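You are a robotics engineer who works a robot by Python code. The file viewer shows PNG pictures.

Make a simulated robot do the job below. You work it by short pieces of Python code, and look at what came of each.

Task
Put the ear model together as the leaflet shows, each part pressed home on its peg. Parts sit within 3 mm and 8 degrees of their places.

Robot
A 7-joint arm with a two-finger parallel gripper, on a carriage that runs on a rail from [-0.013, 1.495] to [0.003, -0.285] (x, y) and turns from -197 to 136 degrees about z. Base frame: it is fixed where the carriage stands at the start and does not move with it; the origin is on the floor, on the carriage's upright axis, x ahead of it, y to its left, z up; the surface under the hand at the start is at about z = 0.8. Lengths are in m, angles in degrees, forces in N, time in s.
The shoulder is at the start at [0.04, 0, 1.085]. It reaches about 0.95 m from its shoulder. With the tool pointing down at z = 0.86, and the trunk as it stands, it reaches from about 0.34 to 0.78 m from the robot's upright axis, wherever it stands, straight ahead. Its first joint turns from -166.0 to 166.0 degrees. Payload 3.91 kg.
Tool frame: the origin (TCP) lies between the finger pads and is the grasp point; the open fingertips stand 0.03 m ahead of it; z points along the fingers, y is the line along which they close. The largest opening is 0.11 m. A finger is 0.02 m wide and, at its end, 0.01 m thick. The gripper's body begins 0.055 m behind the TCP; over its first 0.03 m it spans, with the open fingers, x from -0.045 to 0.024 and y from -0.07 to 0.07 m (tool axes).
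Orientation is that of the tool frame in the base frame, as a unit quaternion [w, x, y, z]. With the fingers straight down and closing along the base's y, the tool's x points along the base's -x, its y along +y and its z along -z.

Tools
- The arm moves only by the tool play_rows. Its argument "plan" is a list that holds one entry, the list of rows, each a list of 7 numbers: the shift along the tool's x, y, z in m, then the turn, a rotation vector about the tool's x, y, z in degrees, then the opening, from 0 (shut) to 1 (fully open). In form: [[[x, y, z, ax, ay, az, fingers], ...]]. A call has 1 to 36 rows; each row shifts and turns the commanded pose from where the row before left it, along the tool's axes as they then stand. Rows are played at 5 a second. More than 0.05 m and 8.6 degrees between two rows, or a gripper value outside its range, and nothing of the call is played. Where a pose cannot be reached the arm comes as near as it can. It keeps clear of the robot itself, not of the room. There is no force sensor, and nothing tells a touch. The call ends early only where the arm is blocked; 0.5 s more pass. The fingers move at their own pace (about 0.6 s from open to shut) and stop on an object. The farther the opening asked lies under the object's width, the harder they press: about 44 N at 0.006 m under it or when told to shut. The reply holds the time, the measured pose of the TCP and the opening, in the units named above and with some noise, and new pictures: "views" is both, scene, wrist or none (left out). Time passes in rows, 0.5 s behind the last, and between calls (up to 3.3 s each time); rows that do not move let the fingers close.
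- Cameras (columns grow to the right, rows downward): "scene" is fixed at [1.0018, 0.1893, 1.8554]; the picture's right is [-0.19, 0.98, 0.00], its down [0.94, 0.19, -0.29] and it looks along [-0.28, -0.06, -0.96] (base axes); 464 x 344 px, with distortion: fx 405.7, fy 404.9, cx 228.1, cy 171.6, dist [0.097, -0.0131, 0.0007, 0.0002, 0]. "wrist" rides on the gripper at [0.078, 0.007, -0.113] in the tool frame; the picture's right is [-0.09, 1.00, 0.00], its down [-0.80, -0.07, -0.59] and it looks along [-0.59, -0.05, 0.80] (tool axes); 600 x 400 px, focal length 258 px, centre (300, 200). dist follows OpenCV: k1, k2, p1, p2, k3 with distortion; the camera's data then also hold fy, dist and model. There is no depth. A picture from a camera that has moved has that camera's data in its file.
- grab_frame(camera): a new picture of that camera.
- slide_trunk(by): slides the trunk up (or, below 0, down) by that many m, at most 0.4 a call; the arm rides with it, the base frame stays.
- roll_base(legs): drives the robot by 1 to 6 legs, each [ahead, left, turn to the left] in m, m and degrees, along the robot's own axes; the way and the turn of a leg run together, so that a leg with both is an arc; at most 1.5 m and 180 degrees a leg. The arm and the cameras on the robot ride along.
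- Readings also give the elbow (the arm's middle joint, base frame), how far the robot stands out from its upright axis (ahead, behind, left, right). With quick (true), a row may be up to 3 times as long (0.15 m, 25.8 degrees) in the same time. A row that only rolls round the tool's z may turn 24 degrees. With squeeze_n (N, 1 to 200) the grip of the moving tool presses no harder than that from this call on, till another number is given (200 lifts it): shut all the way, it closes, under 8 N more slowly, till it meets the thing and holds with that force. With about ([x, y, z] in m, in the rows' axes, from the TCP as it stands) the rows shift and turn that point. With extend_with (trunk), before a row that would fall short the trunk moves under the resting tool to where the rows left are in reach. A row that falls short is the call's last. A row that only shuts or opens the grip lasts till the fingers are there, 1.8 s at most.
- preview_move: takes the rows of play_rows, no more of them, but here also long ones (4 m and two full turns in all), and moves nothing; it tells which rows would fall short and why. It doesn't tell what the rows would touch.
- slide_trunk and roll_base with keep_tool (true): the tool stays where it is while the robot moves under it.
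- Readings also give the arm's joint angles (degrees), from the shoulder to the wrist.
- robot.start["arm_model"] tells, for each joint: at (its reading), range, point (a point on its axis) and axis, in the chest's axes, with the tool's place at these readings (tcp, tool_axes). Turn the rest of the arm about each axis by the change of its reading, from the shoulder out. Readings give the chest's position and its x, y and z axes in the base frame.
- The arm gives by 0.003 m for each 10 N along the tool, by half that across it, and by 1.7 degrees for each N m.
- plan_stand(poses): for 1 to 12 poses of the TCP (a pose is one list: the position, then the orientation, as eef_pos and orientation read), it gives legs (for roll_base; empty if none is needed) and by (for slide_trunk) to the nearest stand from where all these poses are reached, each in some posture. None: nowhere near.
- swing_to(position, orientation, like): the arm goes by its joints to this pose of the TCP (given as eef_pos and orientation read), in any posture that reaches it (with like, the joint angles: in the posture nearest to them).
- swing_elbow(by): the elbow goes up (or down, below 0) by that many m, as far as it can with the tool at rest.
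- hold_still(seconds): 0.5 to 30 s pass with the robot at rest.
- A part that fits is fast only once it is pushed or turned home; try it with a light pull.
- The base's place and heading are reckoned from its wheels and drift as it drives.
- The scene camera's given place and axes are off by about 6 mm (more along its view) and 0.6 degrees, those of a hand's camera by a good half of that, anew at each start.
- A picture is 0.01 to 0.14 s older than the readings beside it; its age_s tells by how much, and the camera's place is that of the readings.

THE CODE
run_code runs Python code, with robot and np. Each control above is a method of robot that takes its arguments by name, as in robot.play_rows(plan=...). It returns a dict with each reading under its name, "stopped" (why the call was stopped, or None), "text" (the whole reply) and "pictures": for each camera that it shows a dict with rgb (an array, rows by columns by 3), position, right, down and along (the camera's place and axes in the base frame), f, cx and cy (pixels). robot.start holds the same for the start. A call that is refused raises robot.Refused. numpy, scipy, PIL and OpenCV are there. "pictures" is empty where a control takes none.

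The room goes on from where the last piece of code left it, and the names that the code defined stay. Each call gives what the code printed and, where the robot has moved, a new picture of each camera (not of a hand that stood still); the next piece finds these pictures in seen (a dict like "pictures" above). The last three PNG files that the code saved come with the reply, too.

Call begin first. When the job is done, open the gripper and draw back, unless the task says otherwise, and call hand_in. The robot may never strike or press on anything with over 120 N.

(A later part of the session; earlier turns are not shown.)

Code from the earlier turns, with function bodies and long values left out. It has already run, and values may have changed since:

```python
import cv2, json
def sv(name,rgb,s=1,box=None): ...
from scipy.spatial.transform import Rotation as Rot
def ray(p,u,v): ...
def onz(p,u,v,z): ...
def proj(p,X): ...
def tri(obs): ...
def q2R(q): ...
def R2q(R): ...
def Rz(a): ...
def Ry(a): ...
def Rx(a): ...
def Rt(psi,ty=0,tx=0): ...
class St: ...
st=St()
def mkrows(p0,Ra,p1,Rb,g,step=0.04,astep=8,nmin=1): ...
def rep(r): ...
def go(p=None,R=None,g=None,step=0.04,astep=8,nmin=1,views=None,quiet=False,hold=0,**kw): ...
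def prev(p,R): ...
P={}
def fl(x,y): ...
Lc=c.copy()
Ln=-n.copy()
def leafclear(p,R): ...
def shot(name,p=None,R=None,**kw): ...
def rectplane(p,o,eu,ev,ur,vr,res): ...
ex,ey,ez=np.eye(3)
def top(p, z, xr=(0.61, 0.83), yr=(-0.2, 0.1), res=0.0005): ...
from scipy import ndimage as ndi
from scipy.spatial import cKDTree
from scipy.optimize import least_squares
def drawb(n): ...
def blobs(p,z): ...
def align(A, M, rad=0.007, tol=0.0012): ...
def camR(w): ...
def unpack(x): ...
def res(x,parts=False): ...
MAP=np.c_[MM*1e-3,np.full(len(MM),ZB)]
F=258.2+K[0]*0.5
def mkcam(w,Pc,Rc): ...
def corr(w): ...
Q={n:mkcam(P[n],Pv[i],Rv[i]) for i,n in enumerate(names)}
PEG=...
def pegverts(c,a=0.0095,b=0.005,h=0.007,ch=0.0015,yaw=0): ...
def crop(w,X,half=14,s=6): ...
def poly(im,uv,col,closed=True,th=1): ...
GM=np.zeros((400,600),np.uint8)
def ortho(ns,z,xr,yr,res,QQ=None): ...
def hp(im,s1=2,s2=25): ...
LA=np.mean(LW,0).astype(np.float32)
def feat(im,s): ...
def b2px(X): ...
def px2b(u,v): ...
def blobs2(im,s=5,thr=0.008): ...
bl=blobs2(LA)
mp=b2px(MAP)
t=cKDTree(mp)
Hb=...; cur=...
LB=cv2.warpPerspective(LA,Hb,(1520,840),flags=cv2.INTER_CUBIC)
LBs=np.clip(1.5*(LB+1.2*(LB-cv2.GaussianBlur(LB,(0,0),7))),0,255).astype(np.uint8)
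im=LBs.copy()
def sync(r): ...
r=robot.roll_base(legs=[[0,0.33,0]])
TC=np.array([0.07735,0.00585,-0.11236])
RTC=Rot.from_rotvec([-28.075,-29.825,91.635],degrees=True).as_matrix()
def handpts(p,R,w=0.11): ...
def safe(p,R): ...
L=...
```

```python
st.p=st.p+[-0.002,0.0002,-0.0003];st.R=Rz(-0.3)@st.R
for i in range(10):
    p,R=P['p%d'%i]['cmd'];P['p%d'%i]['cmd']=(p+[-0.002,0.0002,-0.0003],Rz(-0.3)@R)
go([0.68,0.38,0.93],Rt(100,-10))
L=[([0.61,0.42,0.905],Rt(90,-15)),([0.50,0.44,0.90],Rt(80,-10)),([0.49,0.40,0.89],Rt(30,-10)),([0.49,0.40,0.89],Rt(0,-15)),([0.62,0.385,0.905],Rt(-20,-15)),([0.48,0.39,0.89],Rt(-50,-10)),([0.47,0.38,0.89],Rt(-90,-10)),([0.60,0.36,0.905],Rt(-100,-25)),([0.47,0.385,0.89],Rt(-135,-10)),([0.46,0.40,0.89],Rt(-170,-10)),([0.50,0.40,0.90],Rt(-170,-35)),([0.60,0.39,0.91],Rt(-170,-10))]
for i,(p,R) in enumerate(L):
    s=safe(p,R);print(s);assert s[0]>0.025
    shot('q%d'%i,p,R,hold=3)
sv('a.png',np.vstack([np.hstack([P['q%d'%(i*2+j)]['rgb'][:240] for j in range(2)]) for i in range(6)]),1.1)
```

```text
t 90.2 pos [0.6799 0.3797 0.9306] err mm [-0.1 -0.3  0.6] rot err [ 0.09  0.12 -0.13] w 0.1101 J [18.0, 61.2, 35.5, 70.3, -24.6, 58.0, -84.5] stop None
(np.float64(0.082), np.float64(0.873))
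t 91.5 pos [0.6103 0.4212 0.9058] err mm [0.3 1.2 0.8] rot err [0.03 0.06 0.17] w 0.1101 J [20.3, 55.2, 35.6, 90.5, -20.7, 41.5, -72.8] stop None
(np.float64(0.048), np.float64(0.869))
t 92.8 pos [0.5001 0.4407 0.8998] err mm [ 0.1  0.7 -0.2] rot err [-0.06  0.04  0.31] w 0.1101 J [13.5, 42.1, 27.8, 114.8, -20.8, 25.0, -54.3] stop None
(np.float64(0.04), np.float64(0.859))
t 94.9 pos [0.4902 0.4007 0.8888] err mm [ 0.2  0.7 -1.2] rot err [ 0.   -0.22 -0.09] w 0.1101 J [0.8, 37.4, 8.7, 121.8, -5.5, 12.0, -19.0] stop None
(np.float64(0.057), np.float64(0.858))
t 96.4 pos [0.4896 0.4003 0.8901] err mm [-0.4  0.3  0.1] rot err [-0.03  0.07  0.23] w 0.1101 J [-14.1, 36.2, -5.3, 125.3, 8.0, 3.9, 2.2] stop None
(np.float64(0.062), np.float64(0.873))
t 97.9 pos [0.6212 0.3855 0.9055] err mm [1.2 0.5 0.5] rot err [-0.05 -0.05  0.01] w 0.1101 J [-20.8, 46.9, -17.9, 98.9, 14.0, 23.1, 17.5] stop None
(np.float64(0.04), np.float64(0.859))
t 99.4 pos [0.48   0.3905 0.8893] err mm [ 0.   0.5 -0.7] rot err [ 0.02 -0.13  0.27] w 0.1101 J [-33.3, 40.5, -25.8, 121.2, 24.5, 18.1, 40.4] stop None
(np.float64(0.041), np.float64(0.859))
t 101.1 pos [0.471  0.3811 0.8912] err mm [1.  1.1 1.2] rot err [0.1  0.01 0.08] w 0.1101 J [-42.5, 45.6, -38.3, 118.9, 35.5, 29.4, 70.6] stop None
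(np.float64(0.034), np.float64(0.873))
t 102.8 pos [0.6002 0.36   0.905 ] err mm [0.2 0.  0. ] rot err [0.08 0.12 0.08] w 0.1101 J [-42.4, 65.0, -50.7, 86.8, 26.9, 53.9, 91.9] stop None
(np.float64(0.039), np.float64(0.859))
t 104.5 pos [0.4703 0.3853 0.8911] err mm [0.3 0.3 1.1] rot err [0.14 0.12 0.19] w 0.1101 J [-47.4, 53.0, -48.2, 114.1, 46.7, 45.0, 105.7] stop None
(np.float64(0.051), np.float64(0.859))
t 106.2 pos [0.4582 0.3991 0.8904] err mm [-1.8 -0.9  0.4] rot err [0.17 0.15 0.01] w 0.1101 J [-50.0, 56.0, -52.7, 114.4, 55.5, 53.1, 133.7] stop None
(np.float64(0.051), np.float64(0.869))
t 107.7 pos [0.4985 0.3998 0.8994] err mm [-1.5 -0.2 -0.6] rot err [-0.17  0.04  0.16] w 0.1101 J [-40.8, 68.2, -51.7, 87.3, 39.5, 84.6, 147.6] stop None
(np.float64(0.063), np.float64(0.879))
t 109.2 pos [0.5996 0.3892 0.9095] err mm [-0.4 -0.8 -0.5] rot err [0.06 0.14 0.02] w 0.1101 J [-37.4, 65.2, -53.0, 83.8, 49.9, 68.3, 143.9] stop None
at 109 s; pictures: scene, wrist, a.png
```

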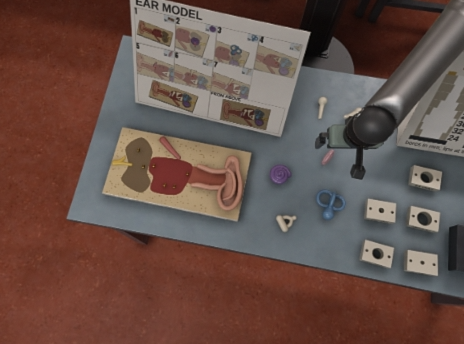

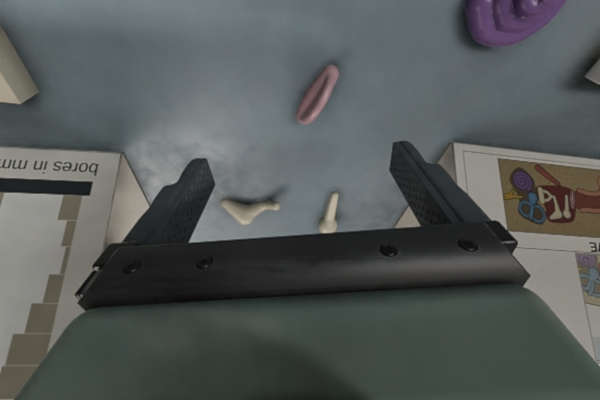

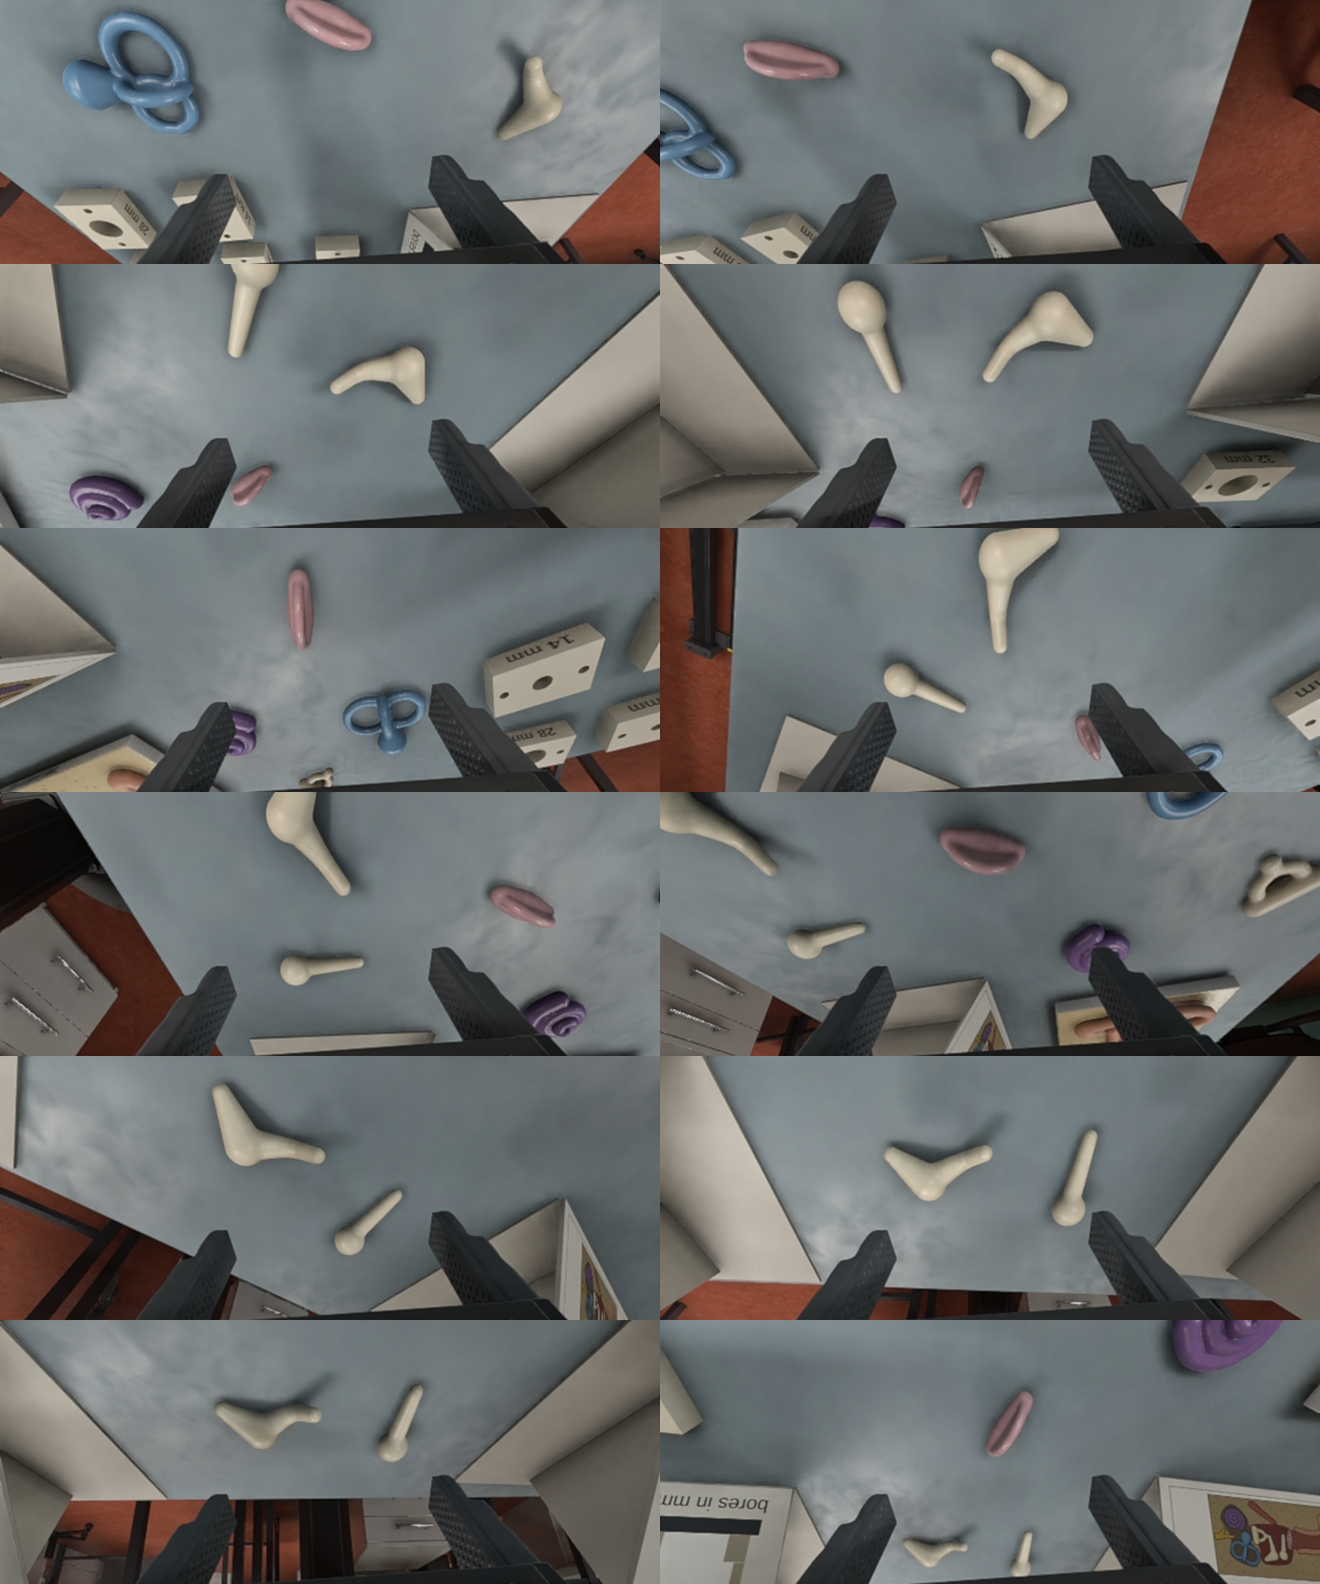

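```python
pn=['p%d'%i for i in range(10)]+['q%d'%i for i in range(12)]
def fuse(ns):
    # camera poses in the frame of the commanded poses: blend of command, reading and camera data
    a=np.array([P[n]['cmd'][0]+P[n]['cmd'][1]@TC for n in ns]);b=np.array([P[n]['tcp']+P[n]['R']@TC for n in ns]);c=np.array([corr(P[n])['position'] for n in ns])
    Ra=Rot.from_matrix([P[n]['cmd'][1]@RTC for n in ns]);Rb=Rot.from_matrix([P[n]['R']@RTC for n in ns]);Rc=Rot.from_matrix([camR(corr(P[n])) for n in ns])
    db=b-a;dc=c-a;rb=(Rb*Ra.inv()).as_rotvec();rc_=(Rc*Ra.inv()).as_rotvec()
    print('offsets mm',db.mean(0)*1e3,dc.mean(0)*1e3,'deg',np.degrees(rb.mean(0)),np.degrees(rc_.mean(0)))
    for i,n in enumerate(ns):
        pos=a[i]+0.27*(db[i]-db.mean(0))+0.27*(dc[i]-dc.mean(0))
        rv=0.35*(rb[i]-rb.mean(0)*[0,0,1])+0.5*(rc_[i]-rc_.mean(0)*[0,0,1])
        Q[n]=mkcam(P[n],pos,(Rot.from_rotvec(rv)*Ra[i]).as_matrix())
fuse(pn)
def chan(rgb,kind):
    f=rgb.astype(np.float32)+6;r,g,b=f[...,0],f[...,1],f[...,2];s=(r+g+b)/3
    if kind=='bone': return (r-b)/s,0.02
    if kind=='purple': return ((r+b)/2-g)/s,0.2
    if kind=='pink': return (r-g)/s,0.1
    if kind=='blue': return (b-r)/s,0.38
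KIND=dict(coch='purple',canal='blue',stap='bone',drum='pink',inc='bone',mall='bone')
C0=dict(coch=(0.672,0.265),stap=(0.80,0.298),canal=(0.728,0.403),drum=(0.60,0.382),mall=(0.457,0.347),inc=(0.46,0.443))
def carve(k,res=0.001,half=0.055):
    xs=np.arange(-half,half,res)+C0[k][0];ys=np.arange(-half,half,res)+C0[k][1];zs=np.arange(0.79,0.86,res)
    G=np.stack(np.meshgrid(xs,ys,zs,indexing='ij'),-1).reshape(-1,3);out=np.zeros(len(G));seen_=np.zeros(len(G))
    for n in pn:
        w=Q[n];c,t=chan(w['rgb'],KIND[k]);m=c>t
        uv=np.round(proj(w,G)).astype(int);ok=(uv[:,0]>=0)&(uv[:,0]<600)&(uv[:,1]>=0)&(uv[:,1]<400)&((G-w['position'])@w['along']>0.02)
        u=uv[ok];vis=GM[u[:,1],u[:,0]]==0;ii=np.nonzero(ok)[0][vis];u=u[vis]
        seen_[ii]+=1;out[ii]+=~m[u[:,1],u[:,0]]
    return ((out<=1)&(seen_>=4)).reshape(len(xs),len(ys),len(zs)),xs,ys,zs
HULL={};tiles=[]
import matplotlib
for k in C0:
    Vx,xs,ys,zs=HULL[k]=carve(k)
    hm=np.where(Vx.any(2),Vx.shape[2]-1-Vx[:,:,::-1].argmax(2),0)
    t=cv2.applyColorMap((hm*3.6).astype(np.uint8),cv2.COLORMAP_TURBO)[...,::-1]
    s1=np.dstack([Vx.any(0).T[::-1]*255]*3).astype(np.uint8);s2=np.dstack([Vx.any(1).T[::-1]*255]*3).astype(np.uint8)
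    for s_ in (s1,s2): s_[-11::-10,:,1:]//=2; s_[-11::-10,:,0]=200
    tiles.append(np.vstack([t[:110,:110],s1[:,:110],s2[:,:110]]))
    ii=np.argwhere(Vx);print(k,xs[ii[:,0]].min(),xs[ii[:,0]].max(),ys[ii[:,1]].min(),ys[ii[:,1]].max(),zs[ii[:,2]].min(),zs[ii[:,2]].max())
sv('a.png',np.hstack(tiles),2.4)
```

```text
offsets mm [ 0.0541  0.1285 -0.015 ] [ 0.4313  1.0514 -0.5986] deg [0.0222 0.0834 0.0589] [0.0278 0.0929 0.0516]
Traceback (most recent call last):
  File "code26", line 32, in <module>
    import matplotlib
ModuleNotFoundError: No module named 'matplotlib'
at 109 s; pictures: none, as the robot has not moved
```

```python
for k in C0:
    Vx,xs,ys,zs=HULL[k]=carve(k)
    hm=np.where(Vx.any(2),Vx.shape[2]-1-Vx[:,:,::-1].argmax(2),0)
    t=cv2.applyColorMap((hm*3.6).astype(np.uint8),cv2.COLORMAP_TURBO)[...,::-1]
    s1=np.dstack([Vx.any(0).T[::-1]*255]*3).astype(np.uint8);s2=np.dstack([Vx.any(1).T[::-1]*255]*3).astype(np.uint8)
    for s_ in (s1,s2): s_[-11::-10,:,1:]//=2; s_[-11::-10,:,0]=200
    tiles.append(np.vstack([t[:110,:110],s1[:,:110],s2[:,:110]]))
    ii=np.argwhere(Vx);print(k,xs[ii[:,0]].min(),xs[ii[:,0]].max(),ys[ii[:,1]].min(),ys[ii[:,1]].max(),zs[ii[:,2]].min(),zs[ii[:,2]].max())
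sv('a.png',np.hstack(tiles),2.4)
def cs(n,k,half=0.04,size=300,z=0.812):
    w=Q[n];X=np.r_[C0[k],z];d=(X-w['position'])@w['along'];hp_=half*F/d
    u,v=proj(w,X)[0];s=size/(2*hp_);Mx=np.float32([[s,0,-(u-hp_)*s],[0,s,-(v-hp_)*s]])
    return cv2.warpAffine(w['rgb'],Mx,(size,size),flags=cv2.INTER_CUBIC)[::-1,::-1]
sv('b.png',np.vstack([np.hstack([cs(n,'drum') for n in ['p0','q1','q4','q7','q11']]),np.hstack([cs(n,'stap') for n in ['p1','p3','p4','p7','q7']]),np.hstack([cs(n,'coch') for n in ['p0','p3','p6','p9','q2']]),np.hstack([cs(n,'canal',0.055) for n in ['p2','p5','p7','p8','q0']])]))
```

```text
coch 0.651 0.7040000000000001 0.22300000000000003 0.2850000000000001 0.79 0.8380000000000001
stap 0.78 0.8540000000000001 0.243 0.3520000000000001 0.79 0.8590000000000001
canal 0.698 0.776 0.36100000000000004 0.4360000000000001 0.79 0.8390000000000001
drum 0.58 0.627 0.36000000000000004 0.38800000000000007 0.79 0.8300000000000001
mall 0.402 0.4950000000000001 0.292 0.4010000000000001 0.79 0.8590000000000001
inc 0.405 0.4860000000000001 0.399 0.4970000000000001 0.79 0.8590000000000001
at 109 s; pictures: a.png, b.png
```

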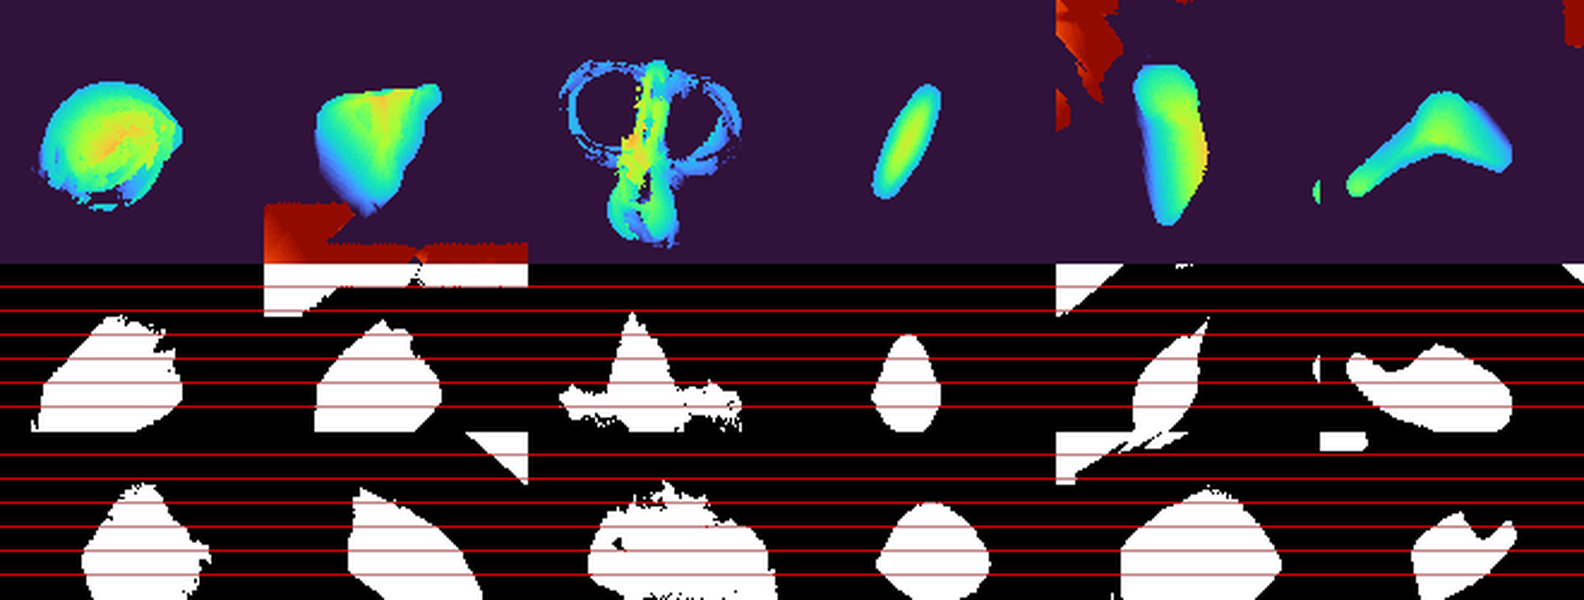

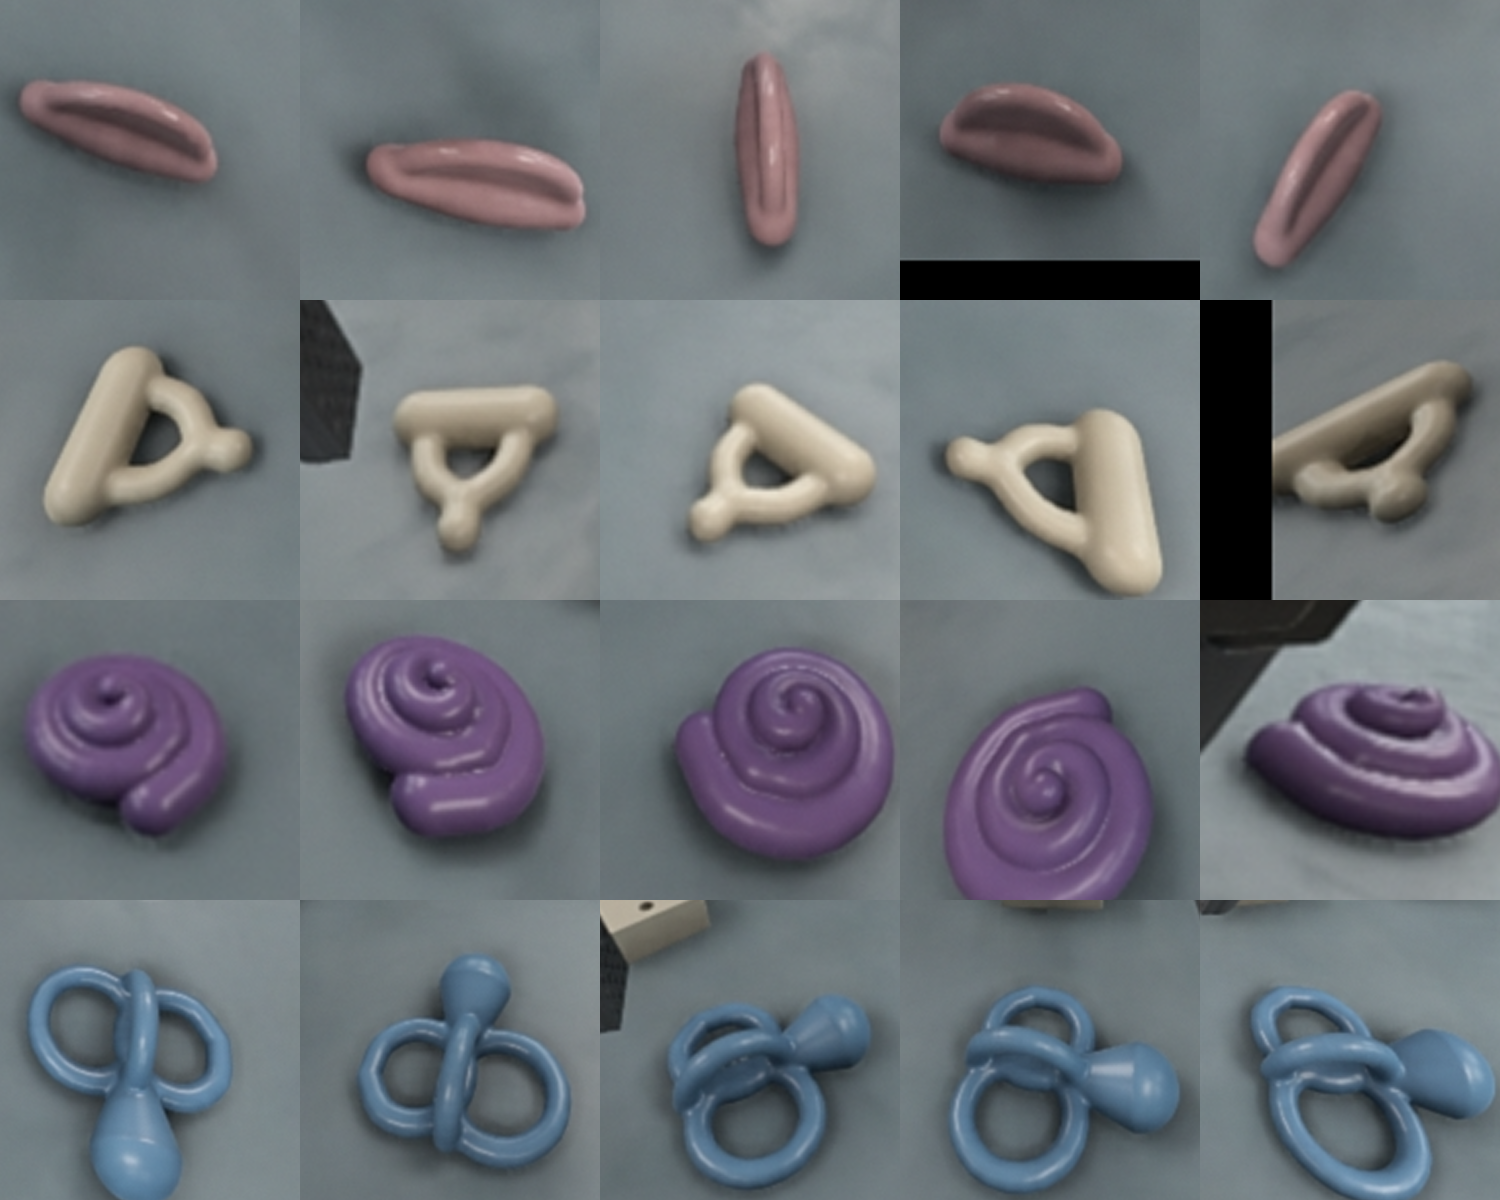

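```python
from scipy.interpolate import CubicSpline
def chain(a,b,n=24): t=np.linspace(0,1,n)[:,None];return np.array(a)*(1-t)+np.array(b)*t
def m_mall(q): return np.vstack([[[q[0],q[1],q[2],q[3]]],chain([q[0],q[1],q[4],q[5]],q[6:10],40)])
def m_inc(q):
    return np.vstack([[q[0:4]],chain([q[0],q[1],q[2],q[4]],q[5:9],20),chain([q[0],q[1],q[2],q[9]],q[10:14],20),chain(q[10:14],q[14:18],20)])
def m_stap(q):
    x0,y0,L,zf,rf,zf2=q[:6];S=[chain([x0-L,y0,zf,rf],[x0+L,y0,zf,rf],20),chain([x0-L,y0,zf2,rf],[x0+L,y0,zf2,rf],20)]
    for s in (-1,1):
        K_=np.array([[s*q[6],4],[s*q[7],14],[s*q[8],22],[0,q[9]]]);c_=CubicSpline([0,1,2,3],K_)(np.linspace(0,3,26))
        S.append(np.c_[c_+[x0,y0],np.full(26,q[10]),np.full(26,q[11])])
    S.append([[x0,y0+q[12],q[13],q[14]]]);return np.vstack(S)
def m_drum(q):
    x0,y0,ang,L,zb,r0,r1,a,b,zc,rt,off=q;e=np.array([np.cos(np.radians(ang)),np.sin(np.radians(ang))]);nn=np.array([-e[1],e[0]])
    t=np.linspace(-1,1,31);S1=np.c_[np.outer(t*L,e)+[x0,y0],np.full(31,zb),r0+(r1-r0)*t**2]
    th=np.linspace(0,np.pi,50);S2=np.c_[np.outer(a*np.cos(th),e)+np.outer(off*np.sin(th),nn)+[x0,y0],zc+b*np.sin(th),np.full(50,rt)]
    return np.vstack([S1,S2])
def ring(c,R,e1,e2,rt,n=56,R2=None):
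    th=np.linspace(0,2*np.pi,n,endpoint=False);return np.c_[np.array(c)+np.outer(R*np.cos(th),e1)+np.outer((R2 or R)*np.sin(th),e2),np.full(n,rt)]
def m_canal(q):
    e=np.array([np.cos(np.radians(q[21])),np.sin(np.radians(q[21])),0])
    return np.vstack([chain(q[0:4],q[4:8],14),ring(q[8:11],q[11],ex,ey,q[12]),ring(q[13:16],q[16],ex,ey,q[17]),ring(q[18:21],q[22],e,ez,q[23],R2=q[24])])
def m_coch(q):
    th0=q[0];kn=np.array([0,45,90,150,210,270,330,400,540,720,900.]);t=np.arange(0,901,5.)
    r=CubicSpline(kn,q[1:12],bc_type='natural')(t);z=np.interp(t,[0,180,360,540,900],q[12:17]);rho=np.interp(t,[0,180,360,900],q[17:21]);a=np.radians(t+th0)
    return np.c_[r*np.cos(a),r*np.sin(a),z,rho]
MOD=dict(mall=m_mall,inc=m_inc,stap=m_stap,drum=m_drum,canal=m_canal,coch=m_coch)
PAR=dict(mall=[0,0,9,11.5,8,7,-49.3,9.5,5,4.3],
 inc=[0,0,9,11.5,10,11.5,-24.3,6,4.7,8,-24.5,-2,12,5.5,-45.7,-4.3,22,4.2],
 stap=[0,0,15.5,6,8,8,13.3,12.5,7,29,7,4.3,35,7,5.5],
 drum=[0,0,-12.3,20,5,8,5,21,18,5,2.5,0],
 canal=[0,0,10,14,18,-5.7,9,7, 42,4.7,4.5,20,4.5, 31.5,-25.3,4.5,17.5,4.5, 38.7,-10.3,12,-17,17.5,4.3,17.5],
 coch=[35,25.3,24.3,23.2,22,20.5,19,17.5,15.5,11.5,6.5,1.5, 6,9,13,18,26, 7,6.5,6,4])
PAR={k:np.array(v,float) for k,v in PAR.items()}
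POSE=dict(coch=[674,263,800,62],stap=[800,294,800,36],canal=[760,398,800,190],drum=[603,375,800,-11],mall=[439,347,800,-168],inc=[455,441,800,122])
POSE={k:np.array(v+[0,0],float) for k,v in POSE.items()}
def poseR(ps): return Rot.from_rotvec([ps[4],ps[5],0],degrees=True).as_matrix()@Rz(ps[3])
def world(S,ps): return np.c_[(S[:,:3]@poseR(ps).T+ps[:3])*1e-3,S[:,3]*1e-3]
circ=np.linspace(0,2*np.pi,28,endpoint=False)
def silh(w,Sw,fill=False,up=4,step=6):
    # silhouette points (pixels) and outward normals of a sphere set
    d=Sw[:,:3]-w['position'];D=np.linalg.norm(d,axis=1);d=d/D[:,None]
    if (d@w['along']).min()<0.15: return None
    e1=np.cross(d,w['right']+0.01);e1/=np.linalg.norm(e1,axis=1)[:,None];e2=np.cross(d,e1);rr=Sw[:,3]/np.sqrt(1-(Sw[:,3]/D)**2)
    X=Sw[:,None,:3]+rr[:,None,None]*(e1[:,None]*np.cos(circ)[None,:,None]+e2[:,None]*np.sin(circ)[None,:,None])
    uv=proj(w,X.reshape(-1,3)).reshape(len(Sw),-1,2)
    return silh2(uv,fill,up,step,w['rgb'].shape)
def silh2(uv,fill,up,step,shape):
    lo=uv.reshape(-1,2).min(0)-3;hi=uv.reshape(-1,2).max(0)+3
    if hi[0]<0 or hi[1]<0 or lo[0]>shape[1] or lo[1]>shape[0] or (hi-lo).max()>700: return None
    m=np.zeros((int((hi[1]-lo[1])*up)+1,int((hi[0]-lo[0])*up)+1),np.uint8)
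    for c in uv: cv2.fillConvexPoly(m,np.round((c-lo)*up*16).astype(np.int32),1,cv2.LINE_8,4)
    cs_,_=cv2.findContours(m,cv2.RETR_EXTERNAL if fill else cv2.RETR_LIST,cv2.CHAIN_APPROX_NONE);Pp=[];Nn=[]
    for c in cs_:
        c=c[:,0].astype(float)
        if len(c)<60: continue
        s=ndi.gaussian_filter1d(c,3,axis=0,mode='wrap');t=ndi.gaussian_filter1d(c,5,axis=0,order=1,mode='wrap');t/=np.linalg.norm(t,axis=1)[:,None]+1e-9
        Pp.append(s[::step]/up+lo);Nn.append(np.c_[-t[:,1],t[:,0]][::step])
    if not Pp: return None
    return np.vstack(Pp),np.vstack(Nn)
def lsil(k,S):
    c=b2px(PEG[k]+S[:,:2]*1e-3);uv=c[:,None]+(S[:,3]*4)[:,None,None]*np.c_[np.cos(circ),np.sin(circ)][None]
    return silh2(uv,k in('drum','coch'),1,5,(840,1520))
def overlay(w,Sw,fill=False,size=250,half=0.045,pts=None,c=None):
    X=(Sw[:,:3].max(0)+Sw[:,:3].min(0))/2 if c is None else c;d=(X-w['position'])@w['along'];hp_=half*w['f']/d
    u,v=proj(w,X)[0];s=size/(2*hp_);Mx=np.float32([[s,0,-(u-hp_)*s],[0,s,-(v-hp_)*s]])
    im=cv2.warpAffine(w['rgb'],Mx,(size,size),flags=cv2.INTER_CUBIC);o=silh(w,Sw,fill)
    if o is not None:
        for q in (o[0]-[u-hp_,v-hp_])*s: cv2.circle(im,tuple(np.round(q*16).astype(int)),12,(0,255,0),-1,cv2.LINE_AA,4)
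    if pts is not None:
        for q in (pts-[u-hp_,v-hp_])*s: cv2.circle(im,tuple(np.round(q*16).astype(int)),10,(255,0,0),-1,cv2.LINE_AA,4)
    return im
SHOW=dict(coch=['p0','p1','p3','p6','p9','q2'],canal=['p2','p5','p7','p8','q0','q4'],stap=['p1','p3','p4','p6','p7','q7'],drum=['p0','q1','q4','q7','q11','p8'],inc=['q0','q1','q2','q3','q8','q10'],mall=['q3','q5','q6','q7','q8','q10'])
def showall(fn='a.png'):
    sv(fn,np.vstack([np.hstack([overlay(Q[n],world(MOD[k](PAR[k]),POSE[k]),k in('drum','coch'),half=0.055 if k=='canal' else 0.04) for n in SHOW[k]]) for k in SHOW]))
def showleaf(fn='b.png'):
    im=cv2.resize(LBs,None,fx=2,fy=2,interpolation=cv2.INTER_CUBIC)
    for k in MOD:
        p_,n_=lsil(k,MOD[k](PAR[k]))
        for q in p_*2+0.5: cv2.circle(im,tuple(np.round(q*16).astype(int)),20,(0,255,0),-1,cv2.LINE_AA,4)
    sv(fn,im,1,(1220,200,2760,1380))
showall();showleaf()
```

```text
at 109 s; pictures: a.png, b.png
```

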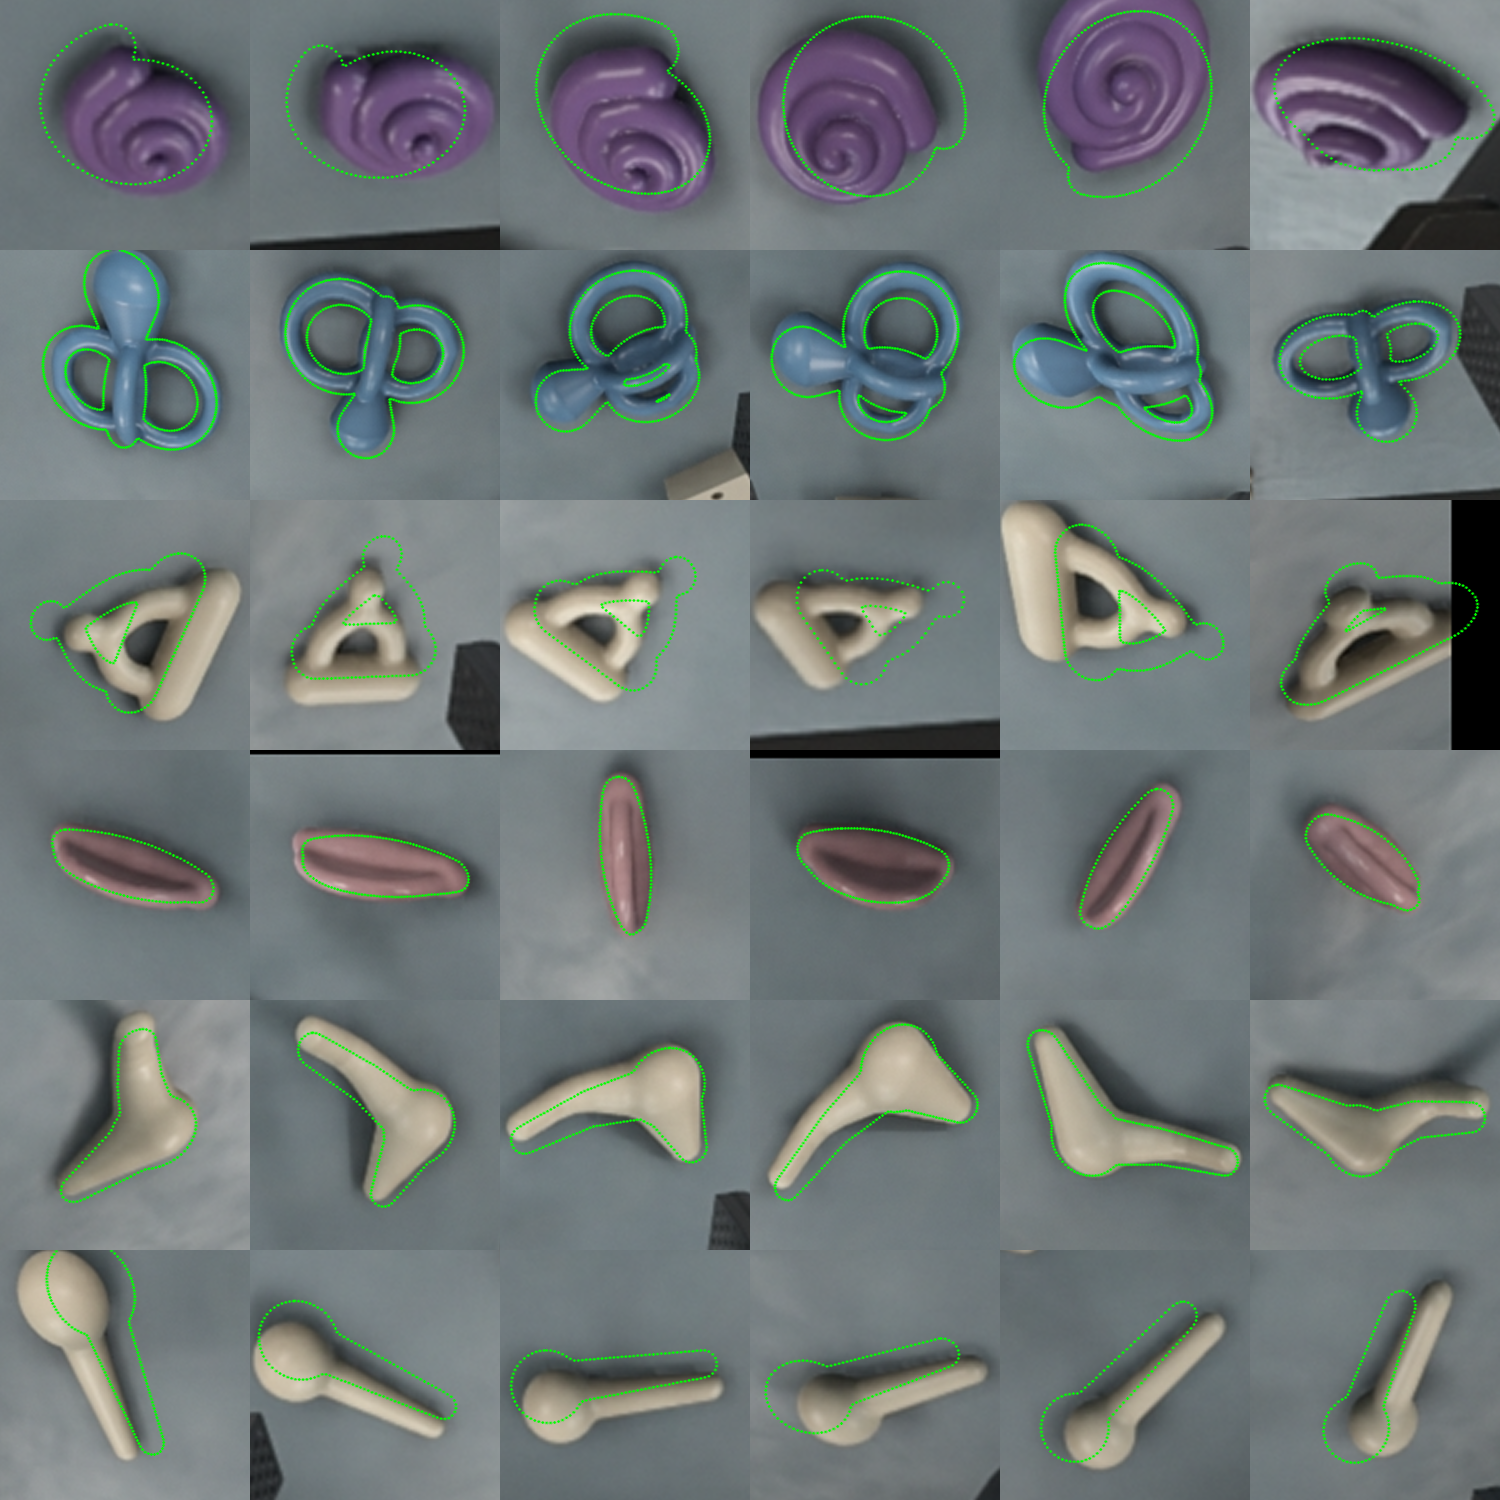

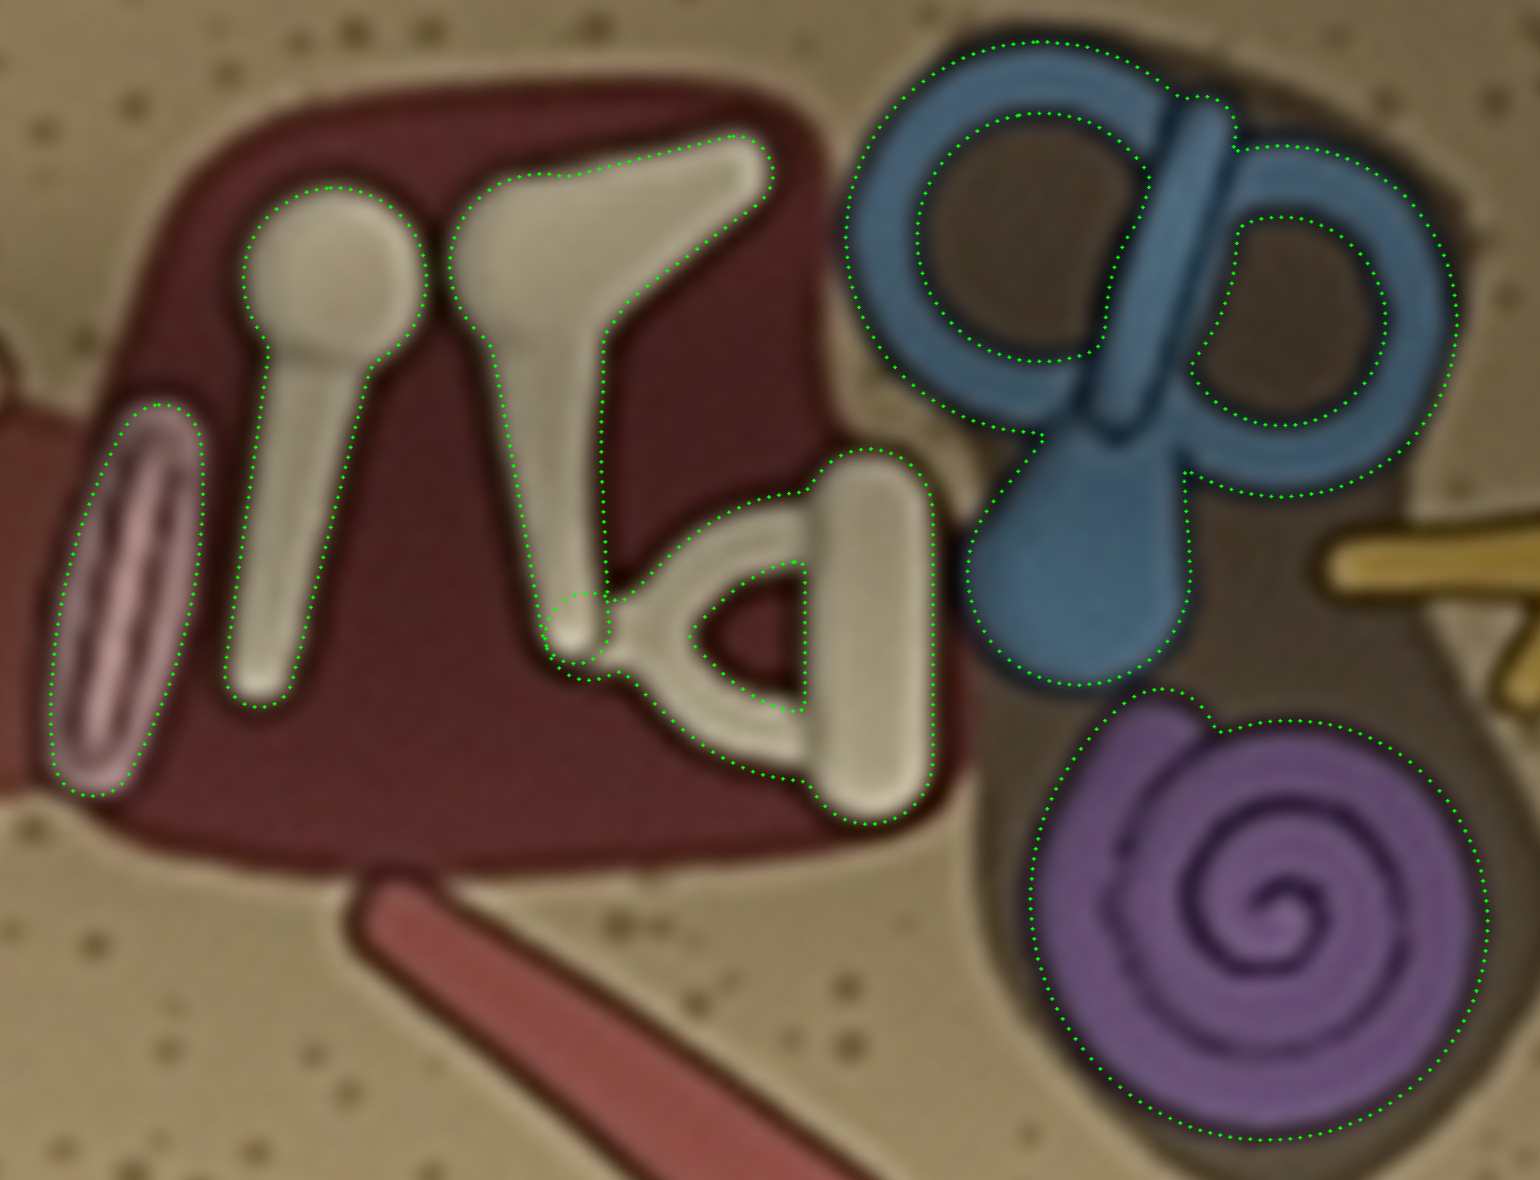

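```python
def samp(img,pts): 
    pts=pts.astype(np.float32);return np.stack([ndi.map_coordinates(img[...,c].astype(np.float32),[pts[...,1],pts[...,0]],order=3,mode='nearest') for c in range(3)],-1)
def edges(w,Sw,kind,fill,rad=3,mask=None,bgok=None):
    o=silh(w,Sw,fill)
    if o is None: return np.zeros((0,2))
    p_,n_=o;ts=np.arange(-rad-3,rad+3.01,0.25);Hh,Ww=w['rgb'].shape[:2]
    pts=p_[:,None]+ts[None,:,None]*n_[:,None]
    mask=GM if mask is None else mask
    e0=p_+n_*2.5;e1=p_-n_*2.5
    ok=np.ones(len(p_),bool)
    for e in (e0,e1):
        ok&=(e[:,0]>1)&(e[:,0]<Ww-2)&(e[:,1]>1)&(e[:,1]<Hh-2)
        ok&=mask[np.clip(e[:,1],0,Hh-1).astype(int),np.clip(e[:,0],0,Ww-1).astype(int)]==0
    if ok.sum()==0: return np.zeros((0,2))
    p_,n_,pts=p_[ok],n_[ok],pts[ok];col=samp(w['rgb'],pts);c,_=chan(col,kind)
    g=np.linalg.norm(np.gradient(ndi.gaussian_filter1d(col,1.0,axis=1),axis=1),axis=2);dc=-np.gradient(ndi.gaussian_filter1d(c,2.5,axis=1),axis=1)*4
    out=[];lim=dict(bone=0.045,purple=0.06,pink=0.06,blue=0.05)[kind]
    for i in range(len(p_)):
        sc_=dc[i]*np.exp(-(ts/(rad*1.5))**2)*(abs(ts)<=rad);j=sc_.argmax()
        if dc[i,j]<lim or abs(ts[j])>=rad: continue
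        a,b=j-4,j+5;jj=a+g[i,a:b].argmax()
        if jj in (a,b-1): jj=j;off=0
        else: off=0.5*(g[i,jj-1]-g[i,jj+1])/(g[i,jj-1]-2*g[i,jj]+g[i,jj+1]-1e-9)
        out.append(p_[i]+n_[i]*(ts[jj]+off*0.25))
    return np.array(out).reshape(-1,2)
def rays(w,uv):
    d=np.c_[(uv[:,0]-w['cx'])/w['f'],(uv[:,1]-w['cy'])/w['f'],np.ones(len(uv))];return d/np.linalg.norm(d,axis=1)[:,None]   # camera frame
def sdist(Sc,d):
    # spheres in camera frame (m), unit rays -> signed distance in mm
    t=d@Sc[:,:3].T;return 1e3*(np.sqrt(np.maximum((Sc[:,:3]**2).sum(1)[None]-t*t,0))-Sc[:,3][None]).min(1)
LG=cv2.GaussianBlur(np.log(LB+8).mean(2),(0,0),1)
def ledges(k):
    p_,n_=lsil(k,MOD[k](PAR[k]));ts=np.arange(-10,14.1,0.5);pts=p_[:,None]+ts[None,:,None]*n_[:,None]
    g=ndi.map_coordinates(LG,[pts[...,1],pts[...,0]],order=1)
    d=np.gradient(g,axis=1);j=d[:,:34].argmin(1);ok=(j>0)&(j<33)&(d.min(1)<-0.008)
    q=p_+n_*ts[j][:,None];return np.array([(px2b(*x)-PEG[k])*1e3 for x in q[ok]])
VO={n:np.zeros(6) for n in pn};Q0={n:Q[n] for n in pn}
def vcam(n,v): return Q0[n]['position']+v[:3]*1e-3,Rot.from_rotvec(v[3:]*1e-3).as_matrix()@camR(Q0[n])
def tocam(Sw,Pc,Rc): return np.c_[(Sw[:,:3]-Pc)@Rc,Sw[:,3]]
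PAR0={k:v.copy() for k,v in PAR.items()};LBIAS={k:0. for k in MOD};ED={}
def getedges(k,rad):
    Sw=world(MOD[k](PAR[k]),POSE[k]);E={}
    for n in pn:
        if (Sw[:,:3].mean(0)-Q[n]['position'])@Q[n]['along']>0.27: continue
        e=edges(Q[n],Sw,KIND[k],k in('drum','coch'),rad)
        if len(e)>20: E[n]=e[::2] if k in('canal','coch') else e
    ED[k]=E;return E
def fitpart(k,rad,shape=True):
    E=getedges(k,rad);RY={n:rays(Q[n],E[n]) for n in E};le=ledges(k);cams={n:(Q[n]['position'],camR(Q[n])) for n in E}
    def f(x,raw=False):
        ps=np.r_[x[0],x[1],800,x[2],0,0];q=x[4:] if shape else PAR[k];S=MOD[k](q);Sw=world(S,ps)
        r=np.concatenate([sdist(tocam(Sw,*cams[n]),RY[n]) for n in E])
        rl=(np.linalg.norm(le[:,None]-S[None,:,:2],axis=2)-S[None,:,3]).min(1)-x[3]
        if raw: return r,rl
        return np.r_[r/0.3,rl/0.3,(q-PAR0[k])/4,x[3]/0.5]
    x0=np.r_[POSE[k][[0,1,3]],LBIAS[k],PAR[k] if shape else []]
    s=least_squares(f,x0,loss='soft_l1',max_nfev=15,diff_step=None);x=s.x
    POSE[k][[0,1,3]]=x[:3];LBIAS[k]=x[3]
    if shape: PAR[k]=x[4:].copy()
    r,rl=f(x,True);return len(E),np.median(abs(r)),np.median(abs(rl))
POSE['coch'][:2]=[680,254];POSE['stap'][:2]=[807,285];POSE['mall'][:2]=[440,339]
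import time;t0=time.time()
for k in MOD:
    for rad,sh in ((9,False),(6,False),(5,True),(3,True)): o=fitpart(k,rad,sh)
    print(k,o,POSE[k].round(2),LBIAS[k],time.time()-t0)
showall()
```

```text
mall (9, np.float64(0.20627182627859725), np.float64(0.11860109858494994)) [ 441.31  337.75  800.   -168.57    0.      0.  ] -0.2035279049392318 2.4623615741729736
inc (11, np.float64(0.23490815976619314), np.float64(0.18090084957470332)) [455.73 439.58 800.   120.71   0.     0.  ] -0.24651287469286193 6.708086967468262
stap (8, np.float64(0.25254968926997046), np.float64(0.24875276090374482)) [806.48 282.29 800.    37.13   0.     0.  ] -0.45028305263361884 10.928726196289062
drum (14, np.float64(0.20884067708116466), np.float64(0.15754599304502026)) [603.2  374.54 800.   -13.95   0.     0.  ] -0.39169386824994856 14.927374601364136
canal (14, np.float64(0.2800429800905089), np.float64(0.2380617669117795)) [759.02 394.81 800.   189.55   0.     0.  ] -1.1244227123784079 23.717991590499878
coch (10, np.float64(0.2854311805452138), np.float64(0.11365046093764164)) [680.25 254.84 800.    66.2    0.     0.  ] -1.139545826339889 28.276140213012695
at 109 s; pictures: a.png
```

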